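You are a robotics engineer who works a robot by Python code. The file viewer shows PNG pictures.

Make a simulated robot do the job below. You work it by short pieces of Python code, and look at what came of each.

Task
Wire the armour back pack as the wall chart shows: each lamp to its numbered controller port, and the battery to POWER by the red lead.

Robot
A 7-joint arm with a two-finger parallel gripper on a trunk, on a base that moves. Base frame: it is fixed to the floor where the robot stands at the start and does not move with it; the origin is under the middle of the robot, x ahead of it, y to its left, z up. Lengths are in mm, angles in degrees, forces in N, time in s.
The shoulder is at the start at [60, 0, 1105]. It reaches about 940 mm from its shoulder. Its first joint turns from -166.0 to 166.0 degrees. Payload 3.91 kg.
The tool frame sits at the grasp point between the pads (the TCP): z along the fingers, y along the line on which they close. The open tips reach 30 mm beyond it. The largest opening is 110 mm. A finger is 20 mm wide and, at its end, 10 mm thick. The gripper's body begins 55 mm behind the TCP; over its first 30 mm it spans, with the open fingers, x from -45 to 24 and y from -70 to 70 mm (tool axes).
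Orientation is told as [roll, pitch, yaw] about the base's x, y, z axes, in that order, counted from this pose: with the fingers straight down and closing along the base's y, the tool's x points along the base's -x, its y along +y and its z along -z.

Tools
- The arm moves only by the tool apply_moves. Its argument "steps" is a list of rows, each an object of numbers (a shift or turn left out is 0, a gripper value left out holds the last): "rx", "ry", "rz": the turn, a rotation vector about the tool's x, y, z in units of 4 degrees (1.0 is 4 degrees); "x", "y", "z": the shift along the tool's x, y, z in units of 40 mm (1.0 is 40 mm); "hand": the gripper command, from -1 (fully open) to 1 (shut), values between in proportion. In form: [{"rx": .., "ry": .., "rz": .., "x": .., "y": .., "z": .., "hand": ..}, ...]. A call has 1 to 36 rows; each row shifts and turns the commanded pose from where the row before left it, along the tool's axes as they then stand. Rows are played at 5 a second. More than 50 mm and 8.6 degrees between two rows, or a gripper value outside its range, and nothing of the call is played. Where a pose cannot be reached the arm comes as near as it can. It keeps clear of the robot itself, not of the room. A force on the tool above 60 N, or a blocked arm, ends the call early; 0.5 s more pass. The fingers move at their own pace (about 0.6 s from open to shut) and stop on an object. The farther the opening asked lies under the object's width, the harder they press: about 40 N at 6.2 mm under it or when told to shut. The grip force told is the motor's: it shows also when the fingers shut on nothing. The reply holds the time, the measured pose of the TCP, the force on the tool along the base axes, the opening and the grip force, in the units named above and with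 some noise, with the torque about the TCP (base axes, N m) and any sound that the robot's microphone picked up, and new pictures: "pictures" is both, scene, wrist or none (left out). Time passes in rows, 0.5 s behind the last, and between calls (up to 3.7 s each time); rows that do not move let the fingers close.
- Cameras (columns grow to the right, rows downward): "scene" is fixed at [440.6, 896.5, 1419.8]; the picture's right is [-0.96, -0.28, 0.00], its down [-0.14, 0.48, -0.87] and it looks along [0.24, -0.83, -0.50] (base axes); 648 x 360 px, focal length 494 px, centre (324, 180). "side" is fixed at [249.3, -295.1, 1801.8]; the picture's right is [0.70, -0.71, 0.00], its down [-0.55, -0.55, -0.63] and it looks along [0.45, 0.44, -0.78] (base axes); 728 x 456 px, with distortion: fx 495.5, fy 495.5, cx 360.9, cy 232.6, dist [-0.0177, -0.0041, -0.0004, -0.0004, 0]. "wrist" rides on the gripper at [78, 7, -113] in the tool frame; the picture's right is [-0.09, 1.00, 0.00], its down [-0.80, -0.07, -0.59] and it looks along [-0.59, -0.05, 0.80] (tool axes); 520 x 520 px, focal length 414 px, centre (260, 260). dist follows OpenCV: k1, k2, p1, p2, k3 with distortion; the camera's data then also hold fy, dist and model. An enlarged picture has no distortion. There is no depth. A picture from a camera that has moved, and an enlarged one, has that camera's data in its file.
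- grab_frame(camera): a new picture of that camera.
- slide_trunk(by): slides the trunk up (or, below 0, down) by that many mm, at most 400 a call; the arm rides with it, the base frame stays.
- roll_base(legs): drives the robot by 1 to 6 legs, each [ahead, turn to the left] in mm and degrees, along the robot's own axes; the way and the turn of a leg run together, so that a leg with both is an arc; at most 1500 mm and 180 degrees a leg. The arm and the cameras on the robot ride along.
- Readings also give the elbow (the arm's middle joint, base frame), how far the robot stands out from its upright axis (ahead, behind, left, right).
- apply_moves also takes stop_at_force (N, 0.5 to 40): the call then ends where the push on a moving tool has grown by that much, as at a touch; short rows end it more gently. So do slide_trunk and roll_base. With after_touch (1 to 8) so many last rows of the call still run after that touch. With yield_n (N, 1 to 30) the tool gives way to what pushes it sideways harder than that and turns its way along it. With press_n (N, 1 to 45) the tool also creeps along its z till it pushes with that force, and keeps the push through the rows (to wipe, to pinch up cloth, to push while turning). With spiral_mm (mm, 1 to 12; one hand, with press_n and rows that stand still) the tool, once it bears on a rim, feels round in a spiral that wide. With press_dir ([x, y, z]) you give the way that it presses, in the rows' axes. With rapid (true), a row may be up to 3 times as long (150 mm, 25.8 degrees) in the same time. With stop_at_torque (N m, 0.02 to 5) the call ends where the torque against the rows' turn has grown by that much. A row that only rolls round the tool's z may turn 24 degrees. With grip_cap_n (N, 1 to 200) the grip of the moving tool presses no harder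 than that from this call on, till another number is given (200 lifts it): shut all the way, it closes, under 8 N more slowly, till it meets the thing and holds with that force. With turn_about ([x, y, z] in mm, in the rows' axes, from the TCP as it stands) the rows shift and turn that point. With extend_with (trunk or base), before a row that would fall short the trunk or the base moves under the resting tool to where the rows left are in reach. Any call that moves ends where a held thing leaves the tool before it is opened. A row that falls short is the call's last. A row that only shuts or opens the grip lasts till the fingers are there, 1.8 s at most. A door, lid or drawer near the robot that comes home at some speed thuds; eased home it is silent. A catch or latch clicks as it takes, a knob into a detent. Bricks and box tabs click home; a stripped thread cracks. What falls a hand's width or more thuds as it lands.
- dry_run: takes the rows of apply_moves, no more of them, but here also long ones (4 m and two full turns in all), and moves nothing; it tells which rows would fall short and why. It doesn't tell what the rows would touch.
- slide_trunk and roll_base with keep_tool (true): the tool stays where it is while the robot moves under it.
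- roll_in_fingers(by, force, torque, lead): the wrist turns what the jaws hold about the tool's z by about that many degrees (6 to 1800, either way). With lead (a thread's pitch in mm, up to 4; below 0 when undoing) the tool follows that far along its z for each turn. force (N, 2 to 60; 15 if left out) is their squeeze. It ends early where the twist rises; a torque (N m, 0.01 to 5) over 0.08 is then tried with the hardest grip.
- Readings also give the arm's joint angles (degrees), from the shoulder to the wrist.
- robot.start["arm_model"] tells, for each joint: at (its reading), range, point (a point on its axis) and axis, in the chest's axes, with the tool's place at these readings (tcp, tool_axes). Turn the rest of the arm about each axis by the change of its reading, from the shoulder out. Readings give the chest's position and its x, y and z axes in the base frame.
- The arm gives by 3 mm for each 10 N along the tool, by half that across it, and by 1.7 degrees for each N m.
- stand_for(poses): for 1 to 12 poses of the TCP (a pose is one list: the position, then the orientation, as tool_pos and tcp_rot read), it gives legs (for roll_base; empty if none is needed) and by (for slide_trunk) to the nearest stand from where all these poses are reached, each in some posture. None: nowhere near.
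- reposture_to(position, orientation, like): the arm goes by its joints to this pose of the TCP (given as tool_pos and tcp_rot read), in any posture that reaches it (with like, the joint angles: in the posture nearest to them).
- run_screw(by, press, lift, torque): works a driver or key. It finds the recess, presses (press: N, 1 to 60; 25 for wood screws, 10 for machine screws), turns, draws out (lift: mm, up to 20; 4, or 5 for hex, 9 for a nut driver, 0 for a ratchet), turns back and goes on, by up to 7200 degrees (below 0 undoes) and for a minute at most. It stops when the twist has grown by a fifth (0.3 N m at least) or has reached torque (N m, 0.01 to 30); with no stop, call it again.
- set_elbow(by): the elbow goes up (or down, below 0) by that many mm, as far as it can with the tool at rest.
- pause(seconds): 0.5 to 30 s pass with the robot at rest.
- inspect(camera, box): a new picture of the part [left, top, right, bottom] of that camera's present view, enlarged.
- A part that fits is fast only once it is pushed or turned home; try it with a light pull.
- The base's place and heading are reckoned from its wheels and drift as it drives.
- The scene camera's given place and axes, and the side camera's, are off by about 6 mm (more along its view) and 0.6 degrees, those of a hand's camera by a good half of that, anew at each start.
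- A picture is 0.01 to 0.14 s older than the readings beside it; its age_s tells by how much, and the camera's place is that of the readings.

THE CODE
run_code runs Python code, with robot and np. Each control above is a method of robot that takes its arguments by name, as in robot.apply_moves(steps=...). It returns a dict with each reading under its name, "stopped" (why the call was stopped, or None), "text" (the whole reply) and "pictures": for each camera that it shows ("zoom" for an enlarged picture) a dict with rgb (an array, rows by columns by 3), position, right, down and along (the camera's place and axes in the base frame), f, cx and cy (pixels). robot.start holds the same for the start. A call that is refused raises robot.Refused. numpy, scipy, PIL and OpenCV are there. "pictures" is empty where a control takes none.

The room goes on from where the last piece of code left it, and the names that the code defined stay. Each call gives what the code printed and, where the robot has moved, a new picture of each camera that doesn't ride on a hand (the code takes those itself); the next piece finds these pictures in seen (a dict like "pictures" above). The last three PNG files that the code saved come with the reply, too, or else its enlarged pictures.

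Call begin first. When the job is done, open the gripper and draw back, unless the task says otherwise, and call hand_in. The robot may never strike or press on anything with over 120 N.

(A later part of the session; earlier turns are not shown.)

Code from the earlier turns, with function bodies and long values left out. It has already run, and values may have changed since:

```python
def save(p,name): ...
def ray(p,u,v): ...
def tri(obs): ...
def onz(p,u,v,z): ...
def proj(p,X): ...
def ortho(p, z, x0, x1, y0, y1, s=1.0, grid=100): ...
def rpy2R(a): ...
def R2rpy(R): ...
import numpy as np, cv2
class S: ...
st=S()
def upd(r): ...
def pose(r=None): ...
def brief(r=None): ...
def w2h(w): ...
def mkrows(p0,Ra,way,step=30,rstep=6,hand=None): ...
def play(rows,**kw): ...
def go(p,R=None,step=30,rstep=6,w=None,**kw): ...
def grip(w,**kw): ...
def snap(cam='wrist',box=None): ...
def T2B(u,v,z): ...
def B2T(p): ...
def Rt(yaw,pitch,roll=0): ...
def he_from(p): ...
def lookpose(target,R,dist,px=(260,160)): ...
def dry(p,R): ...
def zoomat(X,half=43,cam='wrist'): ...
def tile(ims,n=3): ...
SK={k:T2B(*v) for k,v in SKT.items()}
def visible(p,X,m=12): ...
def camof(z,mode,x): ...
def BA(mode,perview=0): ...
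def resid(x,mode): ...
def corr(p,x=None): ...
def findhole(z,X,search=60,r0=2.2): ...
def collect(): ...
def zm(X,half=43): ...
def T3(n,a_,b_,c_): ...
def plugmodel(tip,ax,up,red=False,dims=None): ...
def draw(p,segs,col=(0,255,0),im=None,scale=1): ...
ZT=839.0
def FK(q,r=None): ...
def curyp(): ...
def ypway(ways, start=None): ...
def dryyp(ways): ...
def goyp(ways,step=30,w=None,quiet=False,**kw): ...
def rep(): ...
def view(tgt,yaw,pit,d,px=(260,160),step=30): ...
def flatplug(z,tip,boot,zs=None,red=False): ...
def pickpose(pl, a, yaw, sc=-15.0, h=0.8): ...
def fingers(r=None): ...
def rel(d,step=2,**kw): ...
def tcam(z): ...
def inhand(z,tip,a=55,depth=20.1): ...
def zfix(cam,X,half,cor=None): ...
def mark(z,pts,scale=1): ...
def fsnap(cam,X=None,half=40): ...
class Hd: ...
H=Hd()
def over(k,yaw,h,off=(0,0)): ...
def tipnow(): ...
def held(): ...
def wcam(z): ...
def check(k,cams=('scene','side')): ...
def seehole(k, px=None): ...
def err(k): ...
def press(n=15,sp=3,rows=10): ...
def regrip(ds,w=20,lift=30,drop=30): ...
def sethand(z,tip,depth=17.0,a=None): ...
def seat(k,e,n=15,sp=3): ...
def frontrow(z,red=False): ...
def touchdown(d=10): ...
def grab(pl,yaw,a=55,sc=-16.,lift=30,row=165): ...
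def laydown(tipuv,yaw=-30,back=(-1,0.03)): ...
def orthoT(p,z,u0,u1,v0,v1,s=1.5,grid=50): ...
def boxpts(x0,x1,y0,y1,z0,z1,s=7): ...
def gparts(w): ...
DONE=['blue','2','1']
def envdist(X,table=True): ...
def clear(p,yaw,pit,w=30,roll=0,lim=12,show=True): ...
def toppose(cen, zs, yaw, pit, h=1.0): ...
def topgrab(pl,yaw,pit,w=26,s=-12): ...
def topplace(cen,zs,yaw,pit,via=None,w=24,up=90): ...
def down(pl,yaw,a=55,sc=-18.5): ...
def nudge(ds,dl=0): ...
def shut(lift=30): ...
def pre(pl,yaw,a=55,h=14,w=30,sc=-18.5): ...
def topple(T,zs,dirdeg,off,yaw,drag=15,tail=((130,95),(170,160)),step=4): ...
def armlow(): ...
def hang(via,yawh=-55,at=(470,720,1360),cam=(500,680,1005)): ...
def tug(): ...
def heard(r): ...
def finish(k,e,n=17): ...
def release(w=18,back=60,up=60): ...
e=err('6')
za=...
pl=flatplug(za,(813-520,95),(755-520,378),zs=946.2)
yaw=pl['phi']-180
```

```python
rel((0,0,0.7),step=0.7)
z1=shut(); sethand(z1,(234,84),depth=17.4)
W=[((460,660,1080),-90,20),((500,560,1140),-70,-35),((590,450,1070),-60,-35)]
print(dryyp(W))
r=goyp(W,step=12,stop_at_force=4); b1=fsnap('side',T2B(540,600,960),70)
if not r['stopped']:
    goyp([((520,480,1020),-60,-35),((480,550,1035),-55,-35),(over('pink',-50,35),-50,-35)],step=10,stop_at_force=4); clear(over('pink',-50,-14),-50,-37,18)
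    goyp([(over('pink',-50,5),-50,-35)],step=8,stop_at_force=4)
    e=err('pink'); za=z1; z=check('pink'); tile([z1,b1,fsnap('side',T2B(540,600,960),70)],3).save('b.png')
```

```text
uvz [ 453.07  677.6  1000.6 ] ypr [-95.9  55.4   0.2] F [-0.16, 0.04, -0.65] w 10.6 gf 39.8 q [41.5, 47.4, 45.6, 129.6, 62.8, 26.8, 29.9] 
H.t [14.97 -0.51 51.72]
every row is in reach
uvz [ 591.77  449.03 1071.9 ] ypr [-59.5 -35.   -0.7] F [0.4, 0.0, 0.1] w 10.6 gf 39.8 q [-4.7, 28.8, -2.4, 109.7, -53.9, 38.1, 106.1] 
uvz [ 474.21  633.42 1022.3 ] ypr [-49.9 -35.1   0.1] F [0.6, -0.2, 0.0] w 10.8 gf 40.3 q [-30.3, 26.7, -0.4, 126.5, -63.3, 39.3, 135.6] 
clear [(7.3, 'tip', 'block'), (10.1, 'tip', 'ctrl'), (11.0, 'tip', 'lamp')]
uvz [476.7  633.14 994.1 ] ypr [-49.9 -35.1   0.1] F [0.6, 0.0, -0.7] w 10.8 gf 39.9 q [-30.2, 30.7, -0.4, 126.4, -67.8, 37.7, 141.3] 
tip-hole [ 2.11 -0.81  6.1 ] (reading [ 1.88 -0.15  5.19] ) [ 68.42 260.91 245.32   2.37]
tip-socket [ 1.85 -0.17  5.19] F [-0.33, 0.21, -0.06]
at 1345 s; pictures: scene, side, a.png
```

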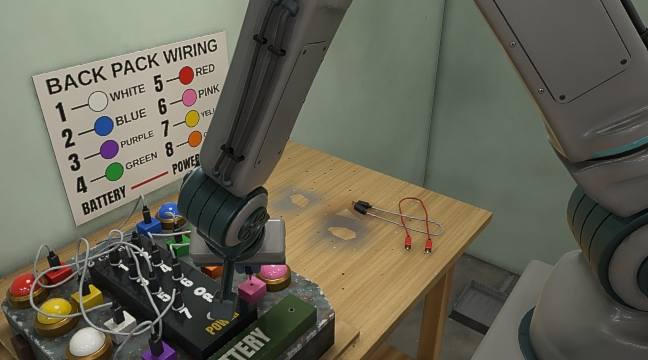

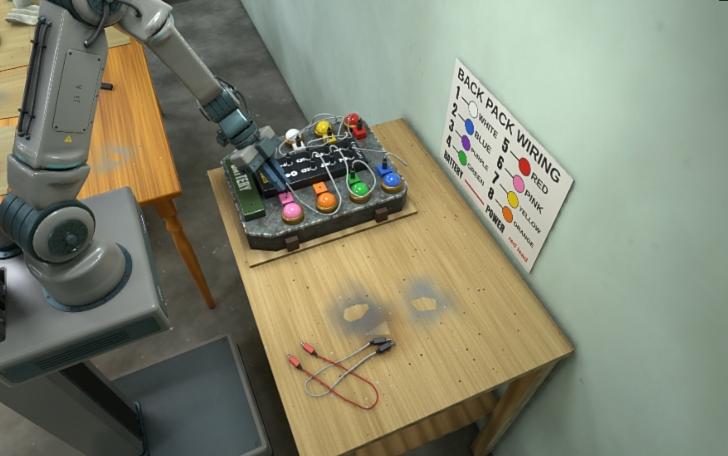

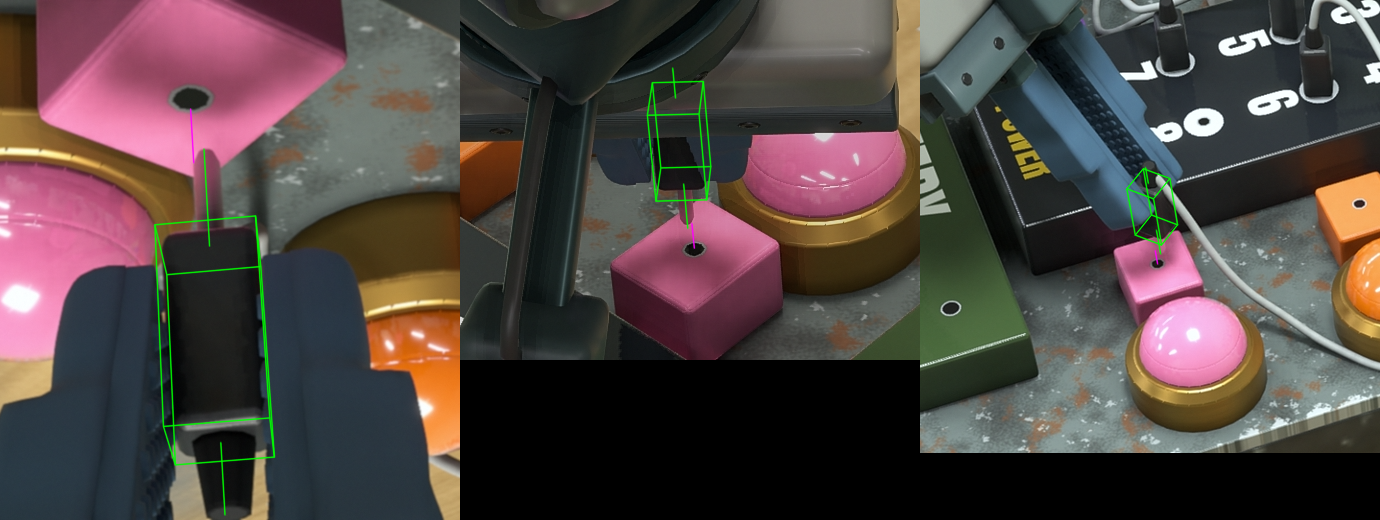

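```python
if finish('pink',e):
    goyp([((500,450,1120),-10,0)],w=60,quiet=True)
    a=view((500,220,845),0,20,300); za=zm(T2B(530,222,845),70); rep(); tile([a,za],2).save('a.png')
```

```text
tip-hole [-1.01 -0.09  3.3 ] (reading [-1.38  0.34  2.49] ) [ 70.69 258.28 245.8    2.36]
uvz [472.48 636.06 974.2 ] ypr [-50.3 -37.6   0.9] F [0.23, 0.69, 5.62] w 10.8 gf 39.8 q [-33.5, 34.2, -2.6, 127.1, -73.6, 37.2, 149.9] STOP:stopped in row 10: it sank and bears again, or is held from two sides; the commanded pose is now the measured one
    ['the tool went since the first touch: [-0.9, 1.4, -9.7]', 'heard: snap', 'stopped in row 10: it sank and bears again, or is held from two sides; the commanded pose is now the measured one']
depth [ -0.55   1.39 -14.2 ] F [-2.71, 1.84, 1.49] SNAP
uvz [ 448.36  663.24 1081.4 ] ypr [-50.3 -37.3   0.9] F [0.7, 0.8, -0.3] w 17.6 gf 0.1 q [-33.7, 18.8, 3.2, 126.7, -56.3, 48.3, 131.7] 
uvz [ 521.73  221.87 1011.8 ] ypr [-0.4 19.8  0. ] F [0.41, 0.16, -0.06] w 59.8 gf 0.0 q [32.8, 48.5, 4.4, 79.0, -13.2, 70.9, -21.8]
at 1361 s; pictures: scene, side, c.png, a.png
```

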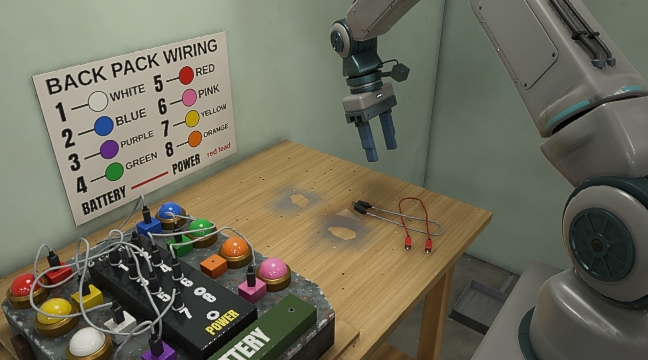

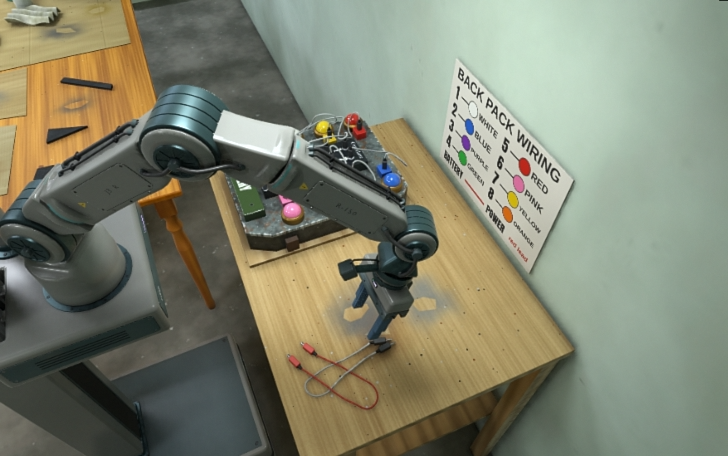

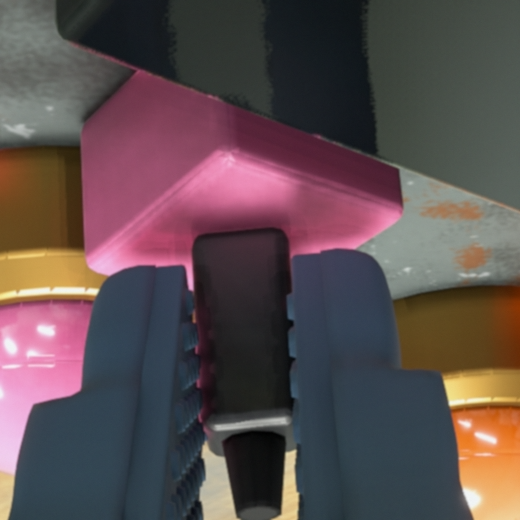

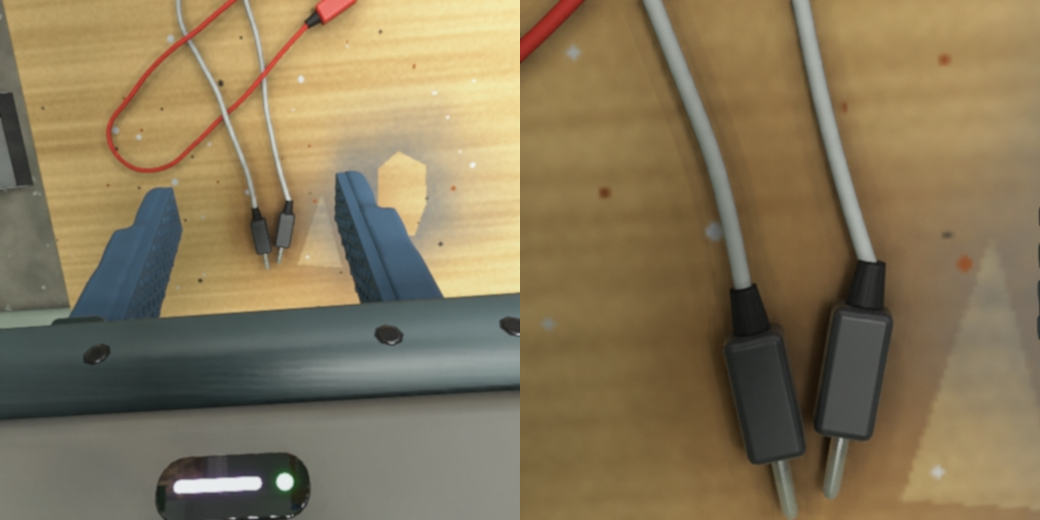

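```python
pr=flatplug(za,(791-520,520),(742-520,287)); pL=flatplug(za,(829-520,499),(871-520,263))
gc=B2T(onz(za,803-520,250,ZT+6)); print(gc)
g=toppose((gc[0]-1,gc[1]+25),ZT,0,0,h=1.5)
goyp([(g+[0,0,60],0,0)],w=40,quiet=True); goyp([(g+[0,0,16],0,0)],step=10); upd(robot.pause(seconds=0.5))
z=wcam(snap()); im=draw(z,plugmodel(pr['tip'],pr['ax'],np.array([0,0,1.]))+plugmodel(pL['tip'],pL['ax'],np.array([0,0,1.])))
r=goyp([(g,0,0)],step=3,stop_at_force=2.5)
z2=wcam(snap())
if curyp()[0][2]-g[2]<2.5:
    if r['stopped']: rel((0,0,1),step=1)
    rel((5,50,0),step=4,stop_at_force=4); rel((0,-6,0),step=3); rel((0,0,50),step=10)
    a=view((520,235,845),0,20,300); za=zm(T2B(545,235,845),80); tile([im,z2,a,za],2).save('a.png')
else: tile([im,z2],2).save('a.png')
```

```text
front [569.63 218.05 845.  ] phi 6.3 len 49.0
front [566.23 231.17 845.  ] phi -14.3 len 48.9
[528.66 226.81 845.  ]
uvz [526.31 253.14 884.  ] ypr [ 0.1 -0.1 -0.2] F [0.3, -0.8, 0.0] w 39.7 gf 0.1 q [35.8, 52.1, 7.1, 96.5, -10.6, 32.0, -21.6] 
uvz [526.69 251.14 870.3 ] ypr [0.1 0.2 0.3] F [-0.5, -0.1, 0.1] w 39.7 gf 0.2 q [35.8, 54.1, 7.0, 95.3, -10.6, 31.6, -21.8] STOP:stopped in row 5: the force on the tool changed by as much as was asked; the commanded pose now lies on the row's line, as far along as the tool got
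    ["stopped in row 5: the force on the tool changed by as much as was asked; the commanded pose now lies on the row's line, as far along as the tool got"]
at 1374 s; pictures: scene, side, a.png
```

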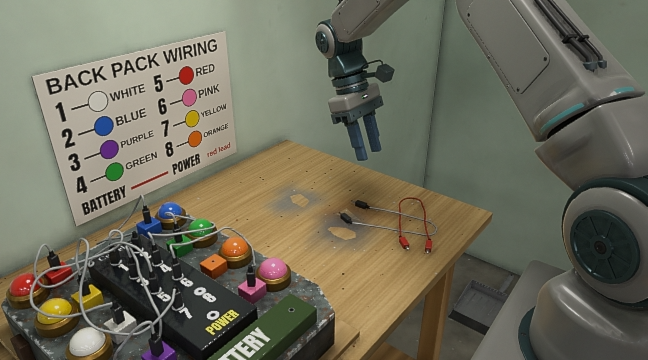

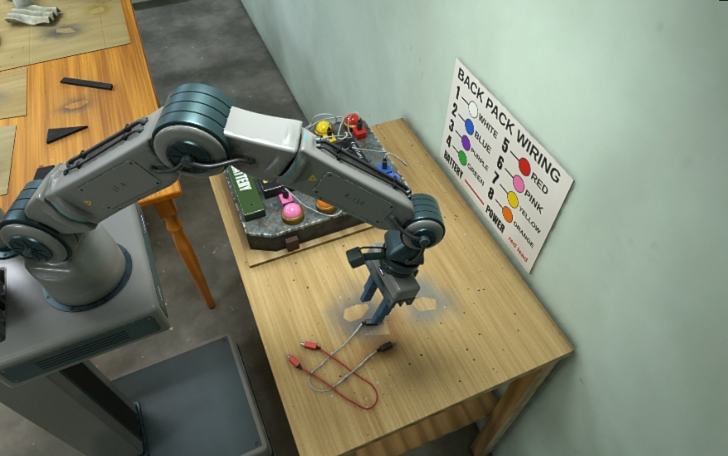

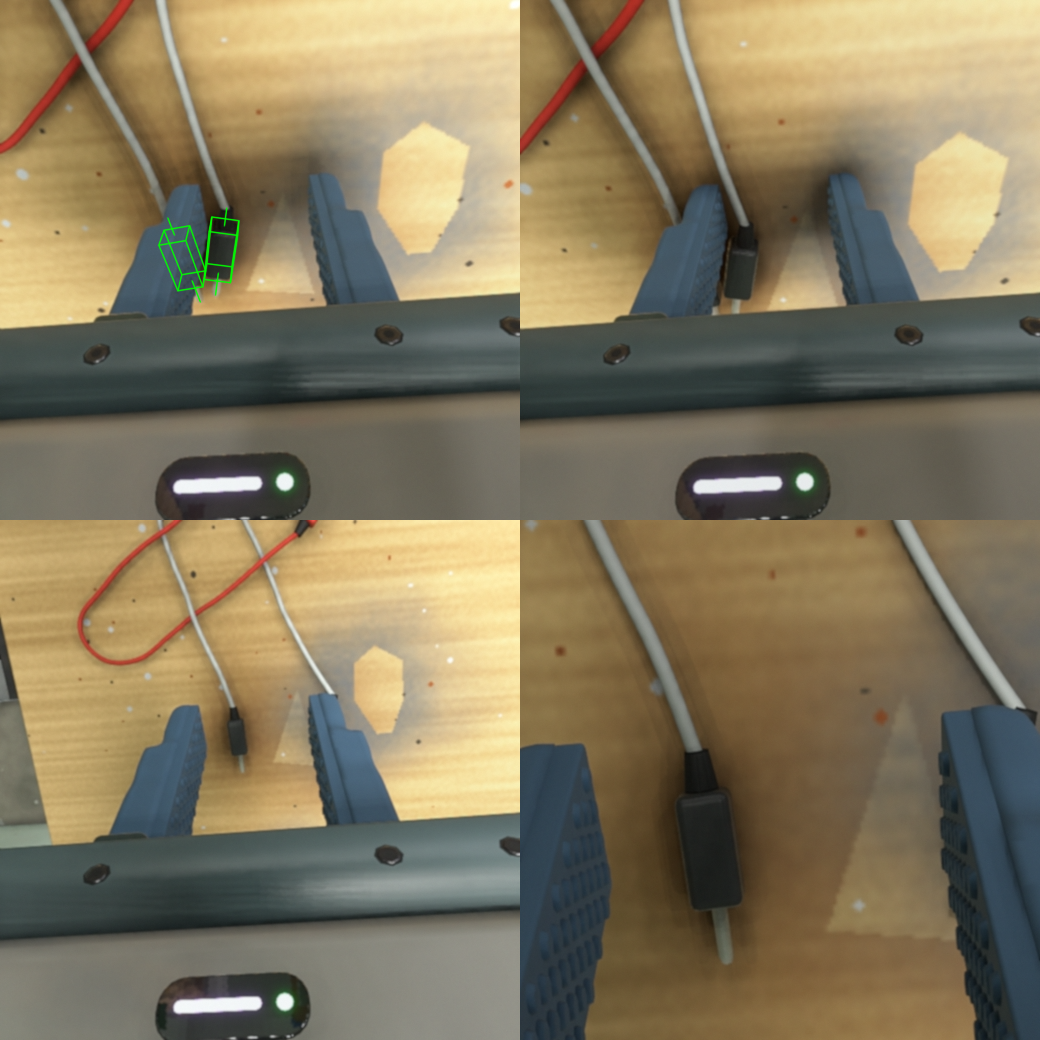

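```python
pl=flatplug(za,(727-520,965-520),(696-520,752-520))
yaw=pl['phi']-180; g=pickpose(pl,55,yaw,-18.5); t=dryyp([((560,230,1030),yaw,10),(g+[0,0,70],yaw,55),(g,yaw,55),((810,270,900),yaw,45),((760,290,1100),yaw+30,10)]); print(t)
if 'every row' in t:
    goyp([((560,230,1030),yaw,10)],w=28,quiet=True); z=pre(pl,yaw,w=28); armlow()
    z1=grab(pl,yaw,sc=-18.5,row=163,lift=20)
    if z1 is not None:
        fr=frontrow(z1)
        goyp([((810,270,900),yaw,45)],step=8,stop_at_force=4); armlow()
        save(fsnap('scene',T2B(520,230,850),60),'c.png')
```

```text
front [572.38 218.25 845.  ] phi 2.4 len 49.2
every row is in reach
clear []
uvz [536.49 218.3  877.2 ] ypr [-177.7   55.2    0.2] F [-1.0, 0.7, 0.1] w 27.7 gf 0.0 q [53.2, 58.4, 8.6, 112.5, 127.2, 43.6, 3.5] 
arm clear 91 table elbow [ 273.09  252.25 1331.3 ]
touch [-1.55 -2.73  0.5 ]
front (np.int32(157), np.float64(230.35079546017744), np.int32(229))
uvz [534.81 215.02 884.9 ] ypr [-177.2   55.1    0.1] F [-0.01, 0.01, -0.01] w 10.8 gf 39.9 q [53.6, 57.2, 8.5, 113.0, 125.5, 43.4, 4.7] 
(np.int32(148), np.float64(243.9512337057728), np.int32(194))
uvz [810.13 270.54 898.5 ] ypr [-178.1   45.1   -0.3] F [0.6, 0.3, 0.6] w 10.8 gf 40.0 q [47.0, 82.6, 53.0, 60.9, 109.4, -17.7, 9.9] 
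arm clear 140 table elbow [ 343.3   267.77 1189.47]
at 1402 s; pictures: scene, side, b.png, a.png, c.png
```

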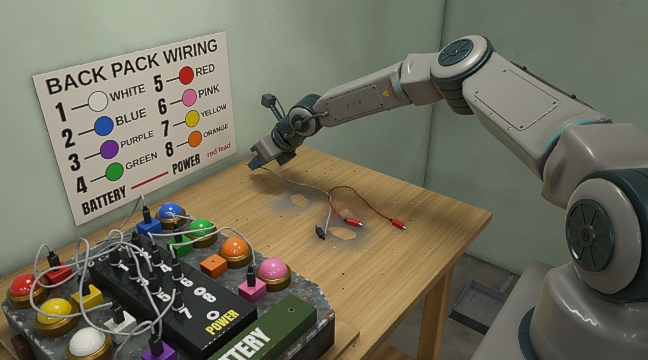

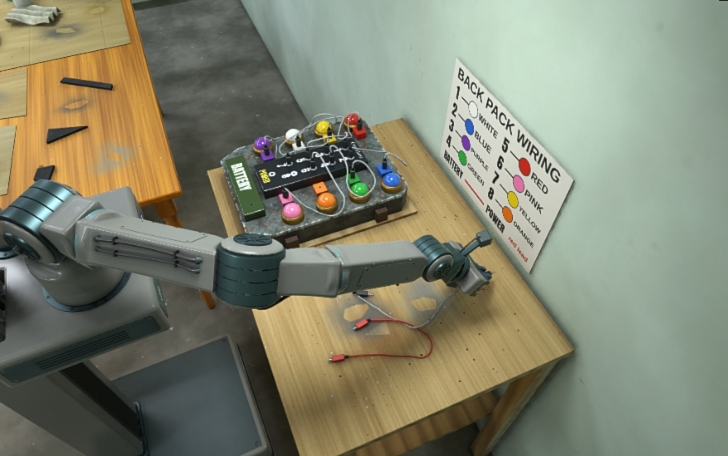

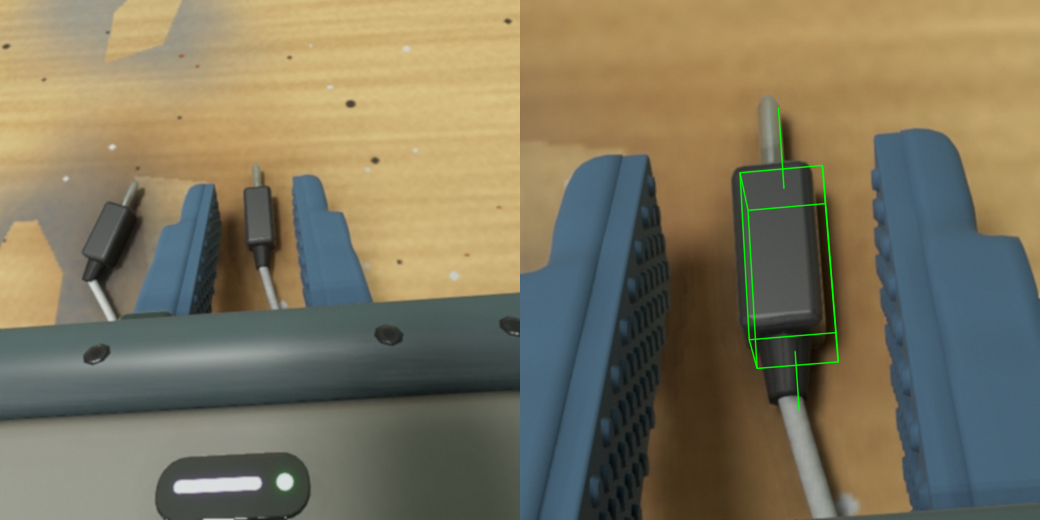

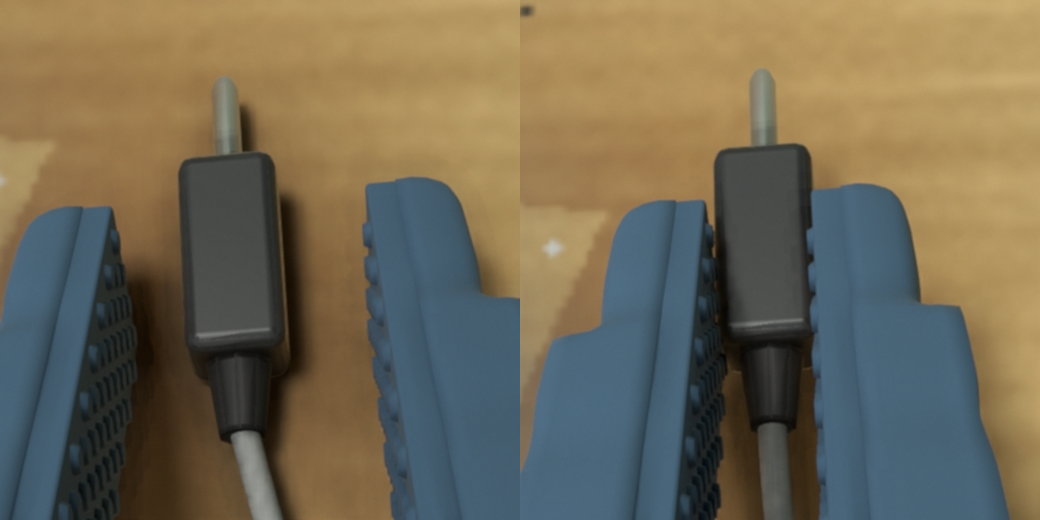

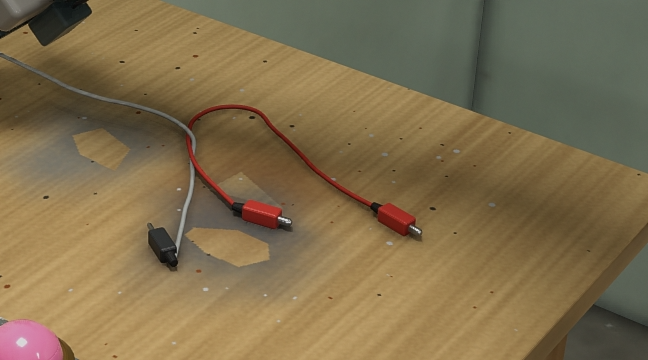

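```python
sethand(z1,(242,68),depth=17.3)
goyp([((760,300,1020),yaw+10,25),((700,320,1120),yaw+50,0)],step=8,stop_at_force=4); s1=fsnap('scene',T2B(600,280,900),60)
goyp([((660,340,1200),-100,-20)],step=8,stop_at_force=4); s2=fsnap('scene',T2B(600,280,900),60)
tile([s1,s2],2).save('a.png')
```

```text
H.t [16.31  0.62 53.45]
uvz [ 701.49  321.97 1123.  ] ypr [-127.6   -0.4   -0.1] F [-0.4, -0.7, -0.8] w 10.8 gf 40.2 q [40.7, 65.2, 66.9, 50.1, 123.3, -90.1, -47.3] 
uvz [ 659.11  339.39 1199.  ] ypr [-100.   -19.9   -0.3] F [0.7, 0.5, -0.7] w 10.8 gf 40.3 q [40.1, 53.8, 65.3, 62.4, 114.8, -97.0, -66.3]
at 1417 s; pictures: scene, side, a.png
```

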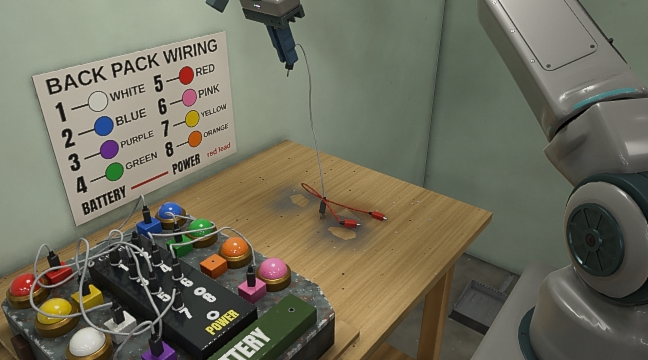

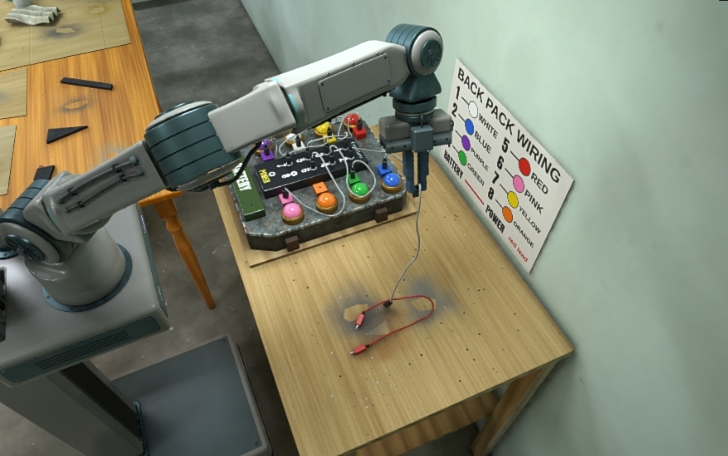

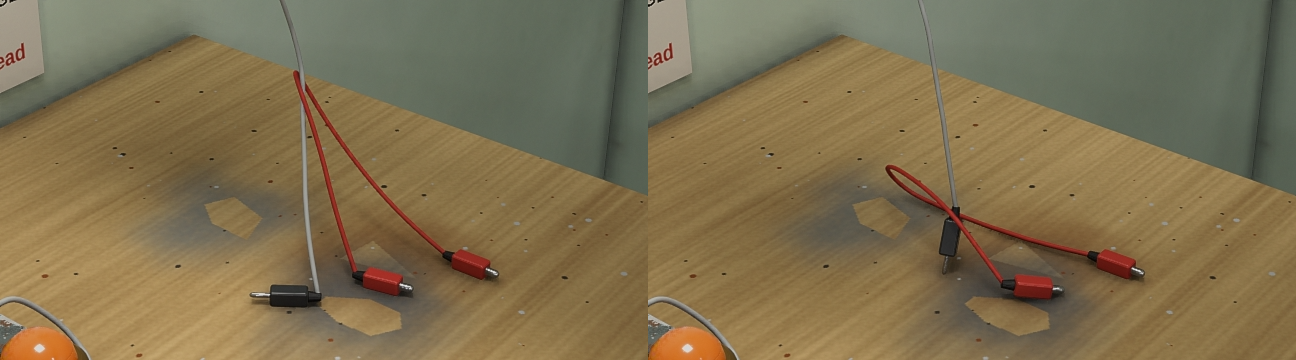

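```python
goyp([((650,330,1260),-90,-25)],step=5,stop_at_force=4); upd(robot.pause(seconds=1)); s1=fsnap('scene',T2B(600,280,900),60)
save(s1,'a.png')
```

```text
uvz [ 650.93  328.25 1259.6 ] ypr [-90.1 -24.9   0.2] F [0.1, 0.3, -0.3] w 10.8 gf 39.8 q [41.3, 48.5, 66.5, 62.4, 112.2, -98.0, -78.0]
at 1422 s; pictures: scene, side, a.png
```

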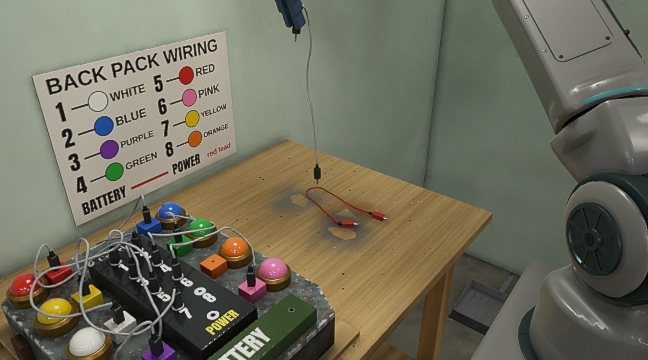

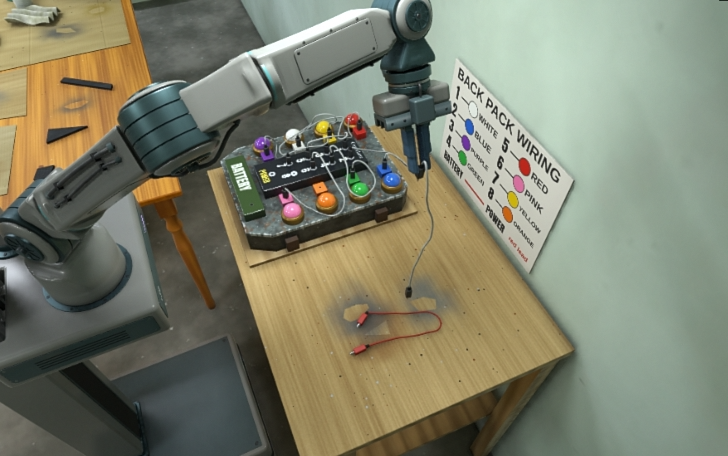

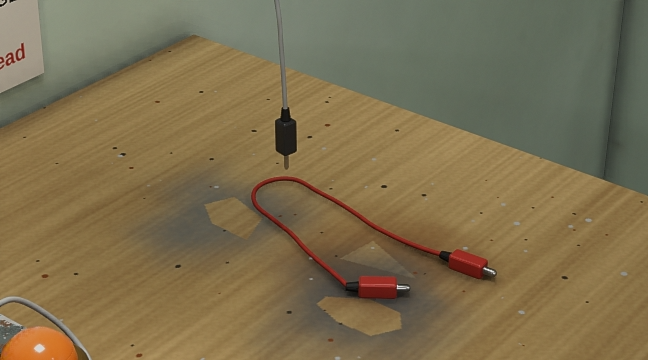

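```python
for y in (-20,-35,-50): print(y,end=' '); clear(over('orange',y,-14),y,-37,18)
print(dryyp([((490,470,1250),-55,-35),((660,445,1030),-55,-35),(over('orange',-35,50),-35,-35),(over('orange',-35,-14),-35,-35)]))
a,b=hang([((560,400,1260),-70,-35)],yawh=-55,at=(490,470,1250),cam=(530,428,895)); armlow()
```

```text
-20 clear [(7.9, 'tip', 'lamp'), (9.4, 'tip', 'block'), (11.9, 'tip', 'ctrl')]
-35 clear [(9.4, 'tip', 'block'), (9.6, 'tip', 'lamp'), (11.9, 'tip', 'ctrl')]
-50 clear [(9.4, 'tip', 'block'), (12.0, 'tip', 'lamp')]
every row is in reach
uvz [ 487.93  469.78 1250.8 ] ypr [-54.6 -35.2  -0.3] F [0.1, 0.6, -1.1] w 10.8 gf 39.5 q [74.4, 27.4, 100.3, 117.4, 114.9, -76.1, -75.9] 
arm clear 385 plugpink elbow [ 142.18  368.26 1503.5 ]
at 1431 s; pictures: scene, side, b.png
```

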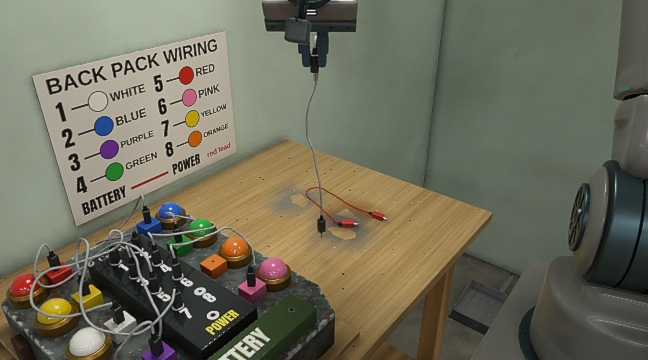

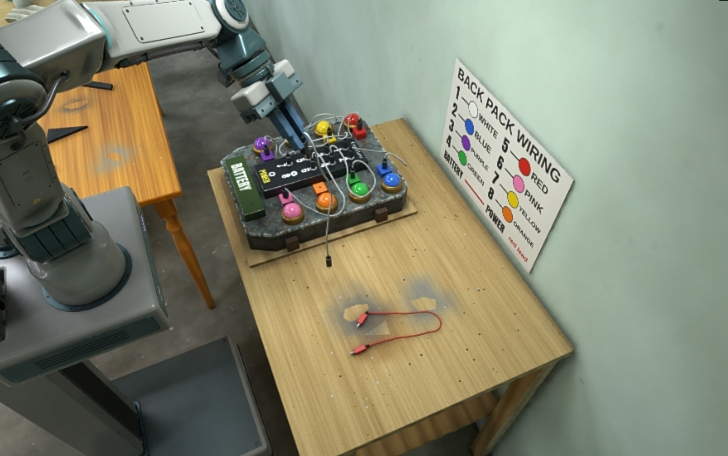

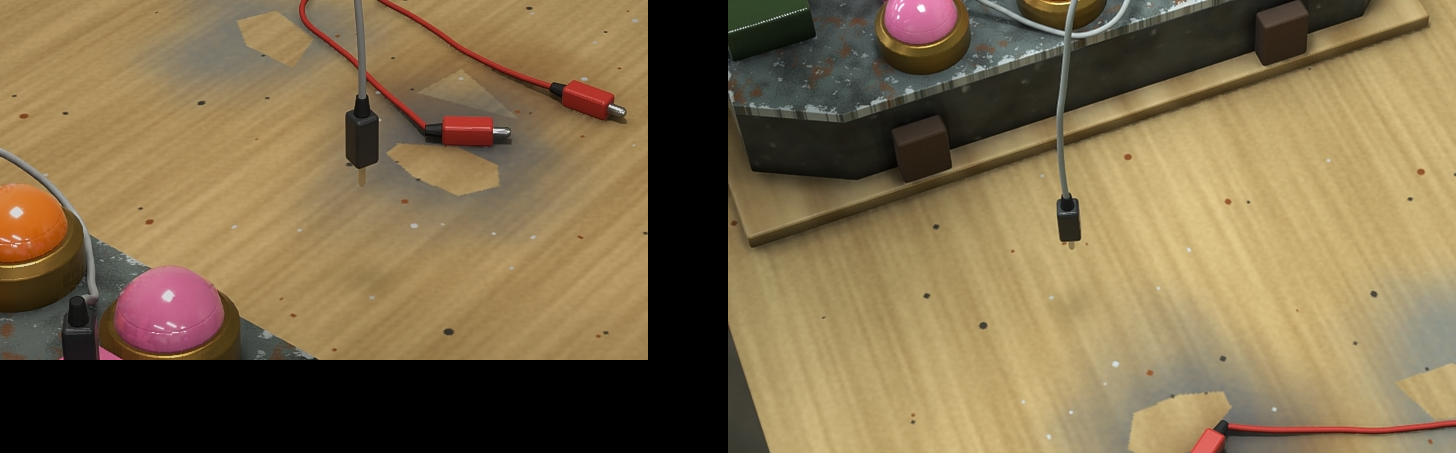

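```python
print(curyp())
X,e=tri([(a,362,186),(b,1072-728,249)]); X=B2T(X); off=X-curyp()[0]
print(X,e,off)
s=robot.grab_frame(camera='side'); 
from PIL import Image
Image.fromarray(s['pictures']['side']['rgb']).save('a.png')
```

```text
(array([ 487.93,  469.24, 1250.8 ]), array([-54.6, -35.1,  -0.4]))
[514.41 418.94 892.38] [0.11, 0.11] [  26.48  -50.31 -358.42]
at 1431 s; pictures: a.png
```

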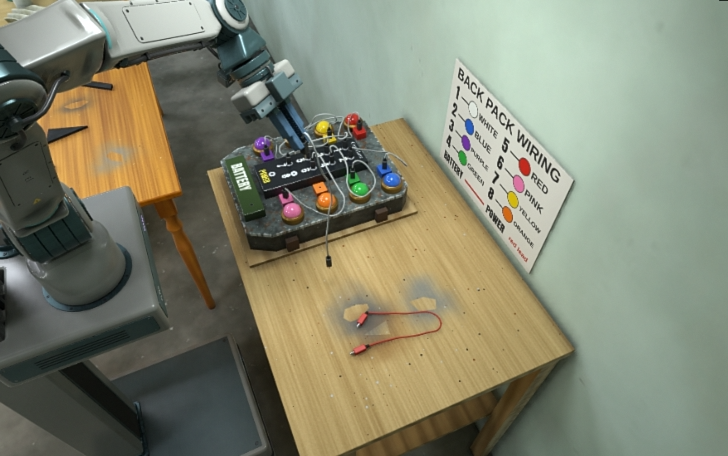

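```python
topple((500,440),ZT,-8,off,-55,drag=18)
print(curyp())
tile([fsnap('side',T2B([530,440,ZT]),130),fsnap('scene',T2B([530,440,ZT+60]),130)],2).save('a.png')
```

```text
uvz [ 659.09  465.4  1037.  ] ypr [-55.  -34.9  -0. ] F [-0.9, -0.1, 0.4] w 10.8 gf 40.1 q [35.0, 55.7, 58.6, 98.2, 88.2, -70.4, -64.5] 
(array([ 658.83,  465.51, 1037.4 ]), array([-55. , -34.9,   0.1]))
Traceback (most recent call last):
  File "code116", line 3, in <module>
    tile([fsnap('side',T2B([530,440,ZT]),130),fsnap('scene',T2B([530,440,ZT+60]),130)],2).save('a.png')
                       ~~~^^^^^^^^^^^^^^
TypeError: T2B() missing 2 required positional arguments: 'v' and 'z'
at 1449 s; pictures: scene, side
```

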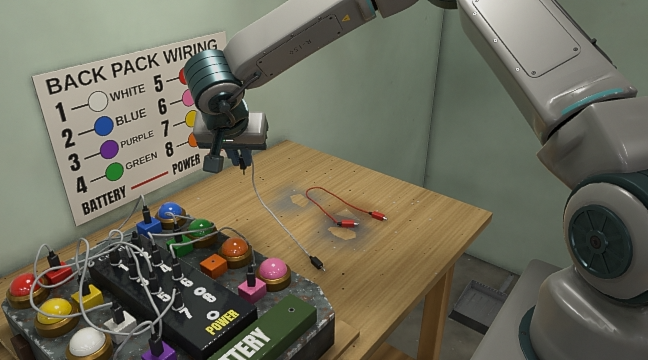

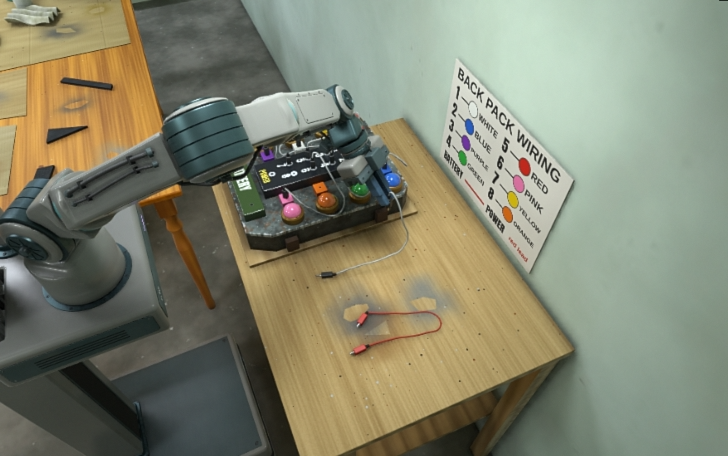

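```python
W=[((650,500,1040),-45,-35),(over('orange',-35,50),-35,-35),(over('orange',-35,30),-35,-35)]
print(dryyp(W+[(over('orange',-35,-14),-35,-35)]))
goyp(W,step=10,stop_at_force=4); goyp([(over('orange',-35,5),-35,-35)],step=8,stop_at_force=4)
e=err('orange'); check('orange');
```

```text
every row is in reach
uvz [ 557.37  626.99 1020.9 ] ypr [-34.7 -35.1  -0.2] F [0.4, -0.6, 0.1] w 10.8 gf 40.5 q [25.9, 52.1, 64.1, 118.6, 83.0, -70.8, -53.1] 
uvz [555.69 627.92 996.1 ] ypr [-34.9 -34.5   0.1] F [0.3, 0.3, -0.4] w 10.8 gf 39.6 q [24.4, 54.3, 61.6, 118.8, 80.5, -70.0, -50.6] 
tip-hole [-0.72 -0.14  5.8 ] (reading [-1.04  0.71  4.77] ) [ 48.97 266.7  240.68   2.36]
tip-socket [-1.    0.62  4.77] F [-0.02, -0.15, -0.13]
at 1461 s; pictures: scene, side, a.png
```

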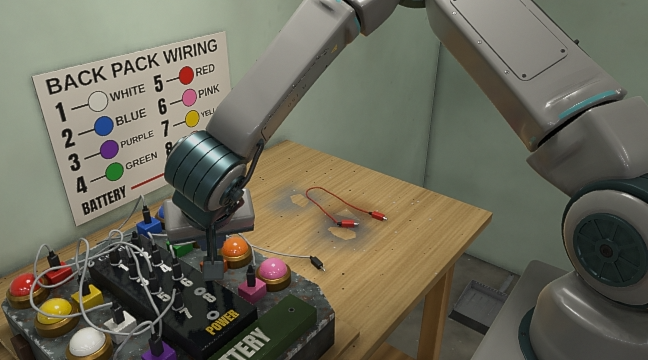

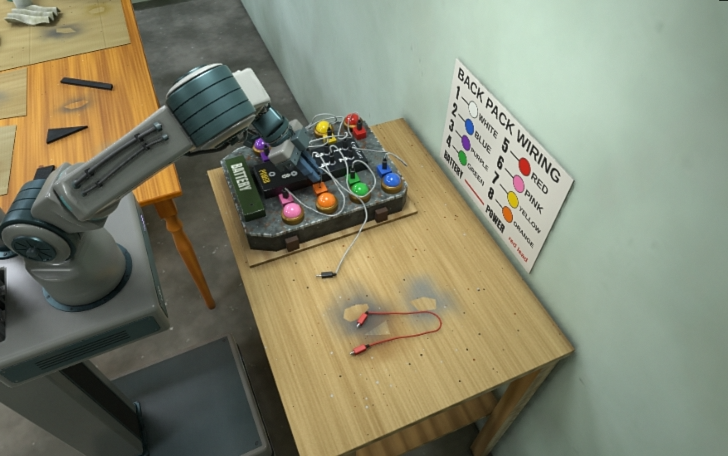

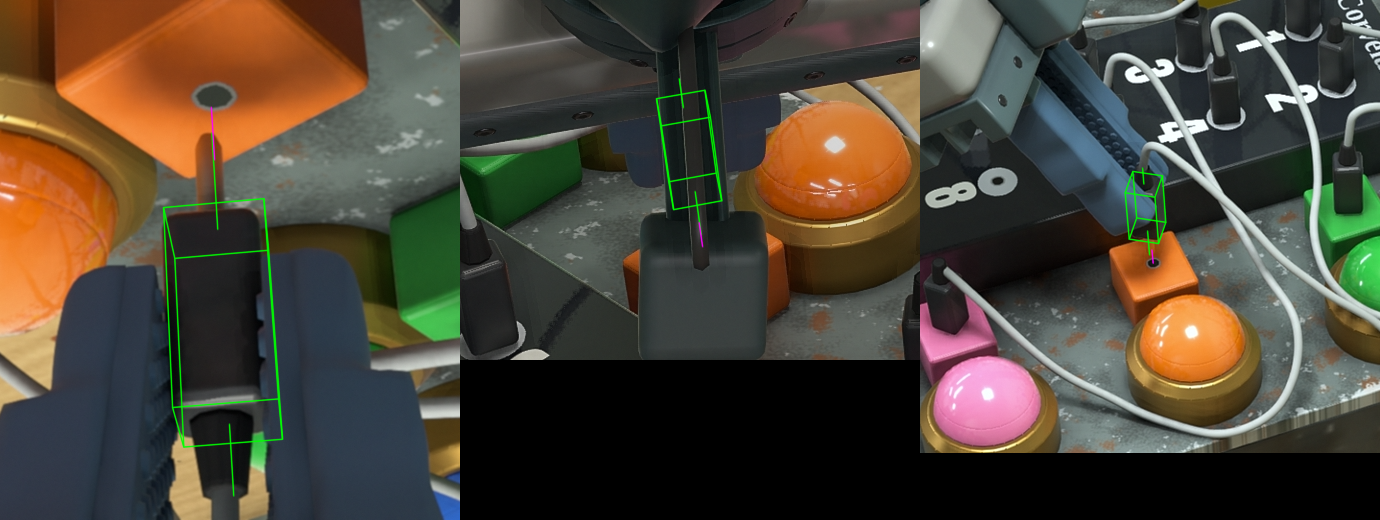

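```python
print(H.t); H.t=H.t+np.array([0,-0.8,0])
e=err('orange'); ok=finish('orange',e); print(ok,DONE)
```

```text
[16.31  0.62 53.45]
tip-hole [-1.13 -0.85  5.78] (reading [-1.46 -0.04  4.77] ) [ 52.63 266.9  240.17   2.36]
tip-hole [-0.77  0.34  2.26] (reading [-0.89  0.41  2.07] ) [ 42.82 258.86 258.04   2.27]
uvz [556.84 630.12 979.2 ] ypr [-38.5 -34.9   1.2] F [-0.26, -0.36, 6.89] w 10.8 gf 39.3 q [20.8, 54.2, 57.0, 118.0, 80.3, -68.5, -45.5] 
    ['the tool went since the first touch: [0.2, 0.7, -3.2]']
depth [ -0.05   1.64 -12.3 ] F [2.4, -2.3, 7.87] NO SNAP
False ['blue', '2', '1', 'white', '3', 'purple', '5', 'red', 'yellow', '7', 'green', '4', '6', 'pink']
at 1481 s; pictures: scene, side, c.png
```

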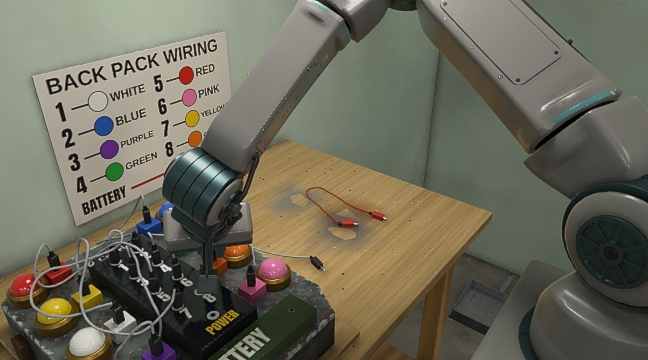

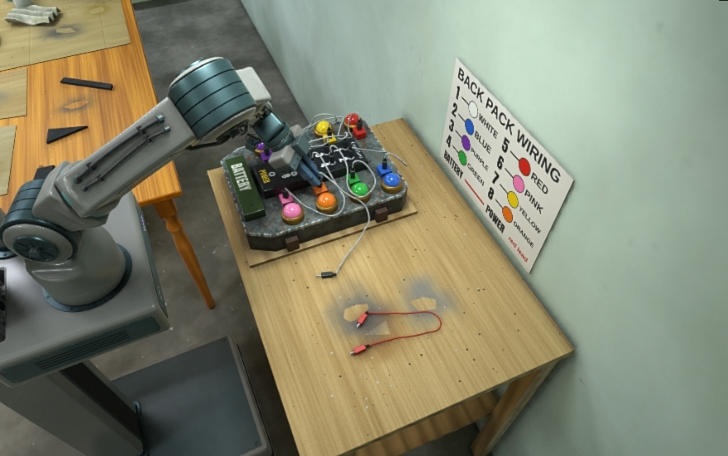

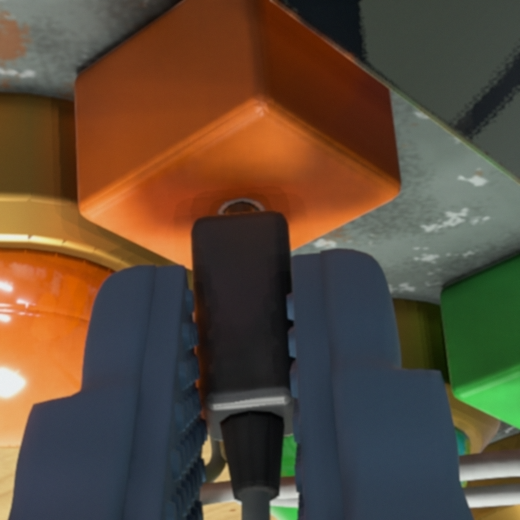

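```python
p,(y,pi,ro)=curyp()
print(p,y,pi,ro)
print(dryyp([(p+[0,0,-6],y,pi)]))
print(st.last['text'])
tile([fsnap('side',SK['orange']+[0,0,30],70),fsnap('scene',SK['orange']+[0,0,50],90)],2).save('a.png')
```

```text
[556.75 630.09 979.1 ] -38.6 -34.89999999999999 1.1999999999999953
every row is in reach
time: 1480.8
tool_pos: [754.2, 371.7, 979.1]
tcp_rot: [1.2, -34.9, -60.9]
force: [2.7, -2.3, 7.8]
mean force: [2.4, -2.3, 7.87]
torque: [-0.27, -0.12, -0.01]
gripper_width: 10.8
grip_force: 40.0
joint angles: [20.9, 54.2, 57.0, 118.1, 80.2, -68.4, -45.4]
elbow: [512.1, 267.6, 1369.2]
trunk travel left (down, up): [-609.0, 1.0]
robot x, y, heading: [198.8, 481.0, -21.4]
stands out: [588.0, 258.0, 258.0, 258.0]
chest position: [195.3, 480.4, 1162.4]
chest axes: [[0.9314, -0.3641, 0.0002], [0.3641, 0.9314, 0.0001], [-0.0002, -0.0001, 1.0]]
at 1481 s; pictures: scene, side, a.png
```

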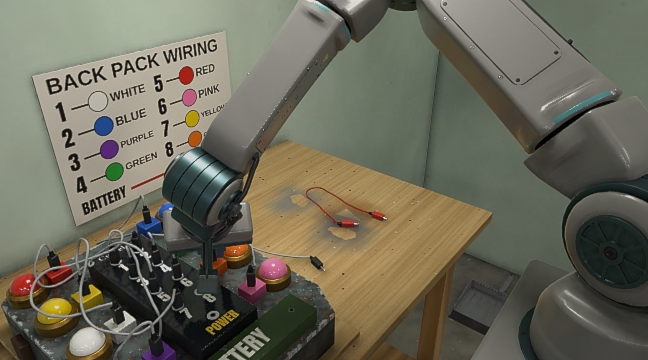

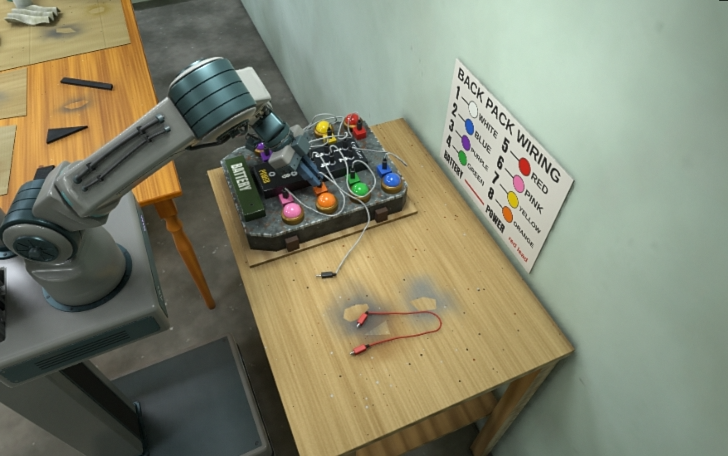

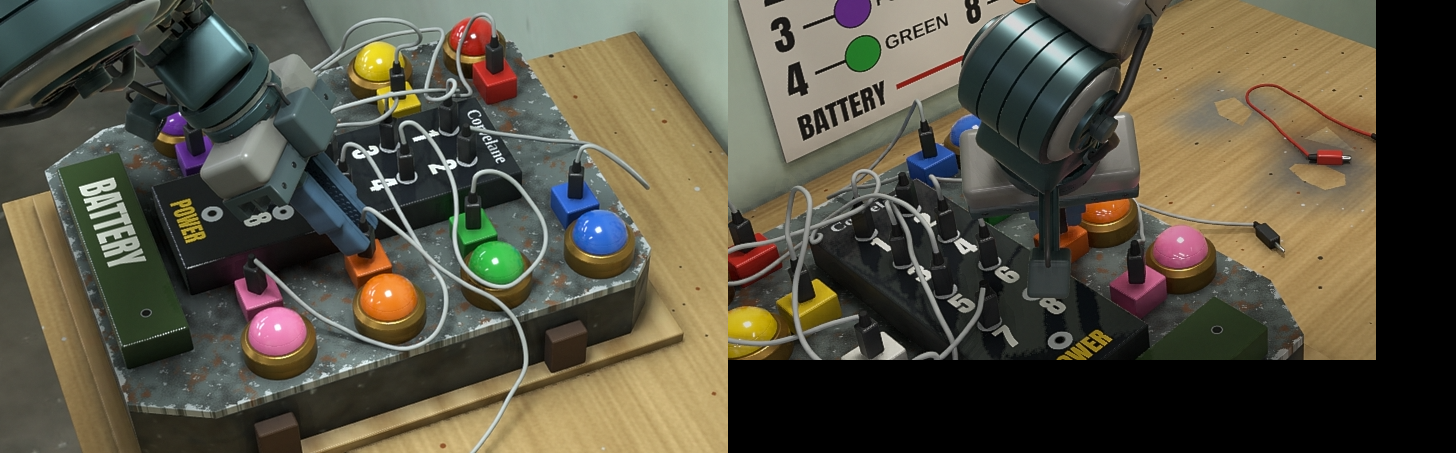

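```python
r=press(17,0,rows=12); print(r['text'])
upd(robot.pause(seconds=0.5)); print('depth',tipnow()-B2T(SK['orange']),st.last['mean force'])
save(wcam(snap('wrist',(180,100,340,260))),'c.png')
```

```text
uvz [556.   629.02 976.2 ] ypr [-37.4 -35.5   1. ] F [1.82, -2.24, 14.34] w 10.8 gf 40.8 q [20.5, 54.5, 56.4, 118.3, 79.0, -68.2, -45.4] 
    ['heard: snap']
time: 1483.3
tool_pos: [753.1, 371.0, 976.2]
tcp_rot: [1.0, -35.5, -59.7]
force: [1.2, -2.6, 17.2]
mean force: [1.82, -2.24, 14.34]
torque: [-0.32, -0.19, 0.0]
gripper_width: 10.8
grip_force: 40.8
joint angles: [20.5, 54.5, 56.4, 118.3, 79.0, -68.2, -45.4]
elbow: [510.2, 263.8, 1368.5]
joints allow a turn about the tool's z of: [240.0, -120.0]
trunk travel left (down, up): [-609.0, 1.0]
robot x, y, heading: [198.7, 481.1, -21.4]
stands out: [588.0, 258.0, 258.0, 258.0]
chest position: [194.6, 480.5, 1163.6]
chest axes: [[0.9313, -0.3643, 0.0008], [0.3643, 0.9313, 0.0002], [-0.0008, 0.0001, 1.0]]
heard: snap
depth [ -0.27   0.39 -15.02] [1.91, -2.23, 16.53]
at 1484 s; pictures: scene, side, c.png
```

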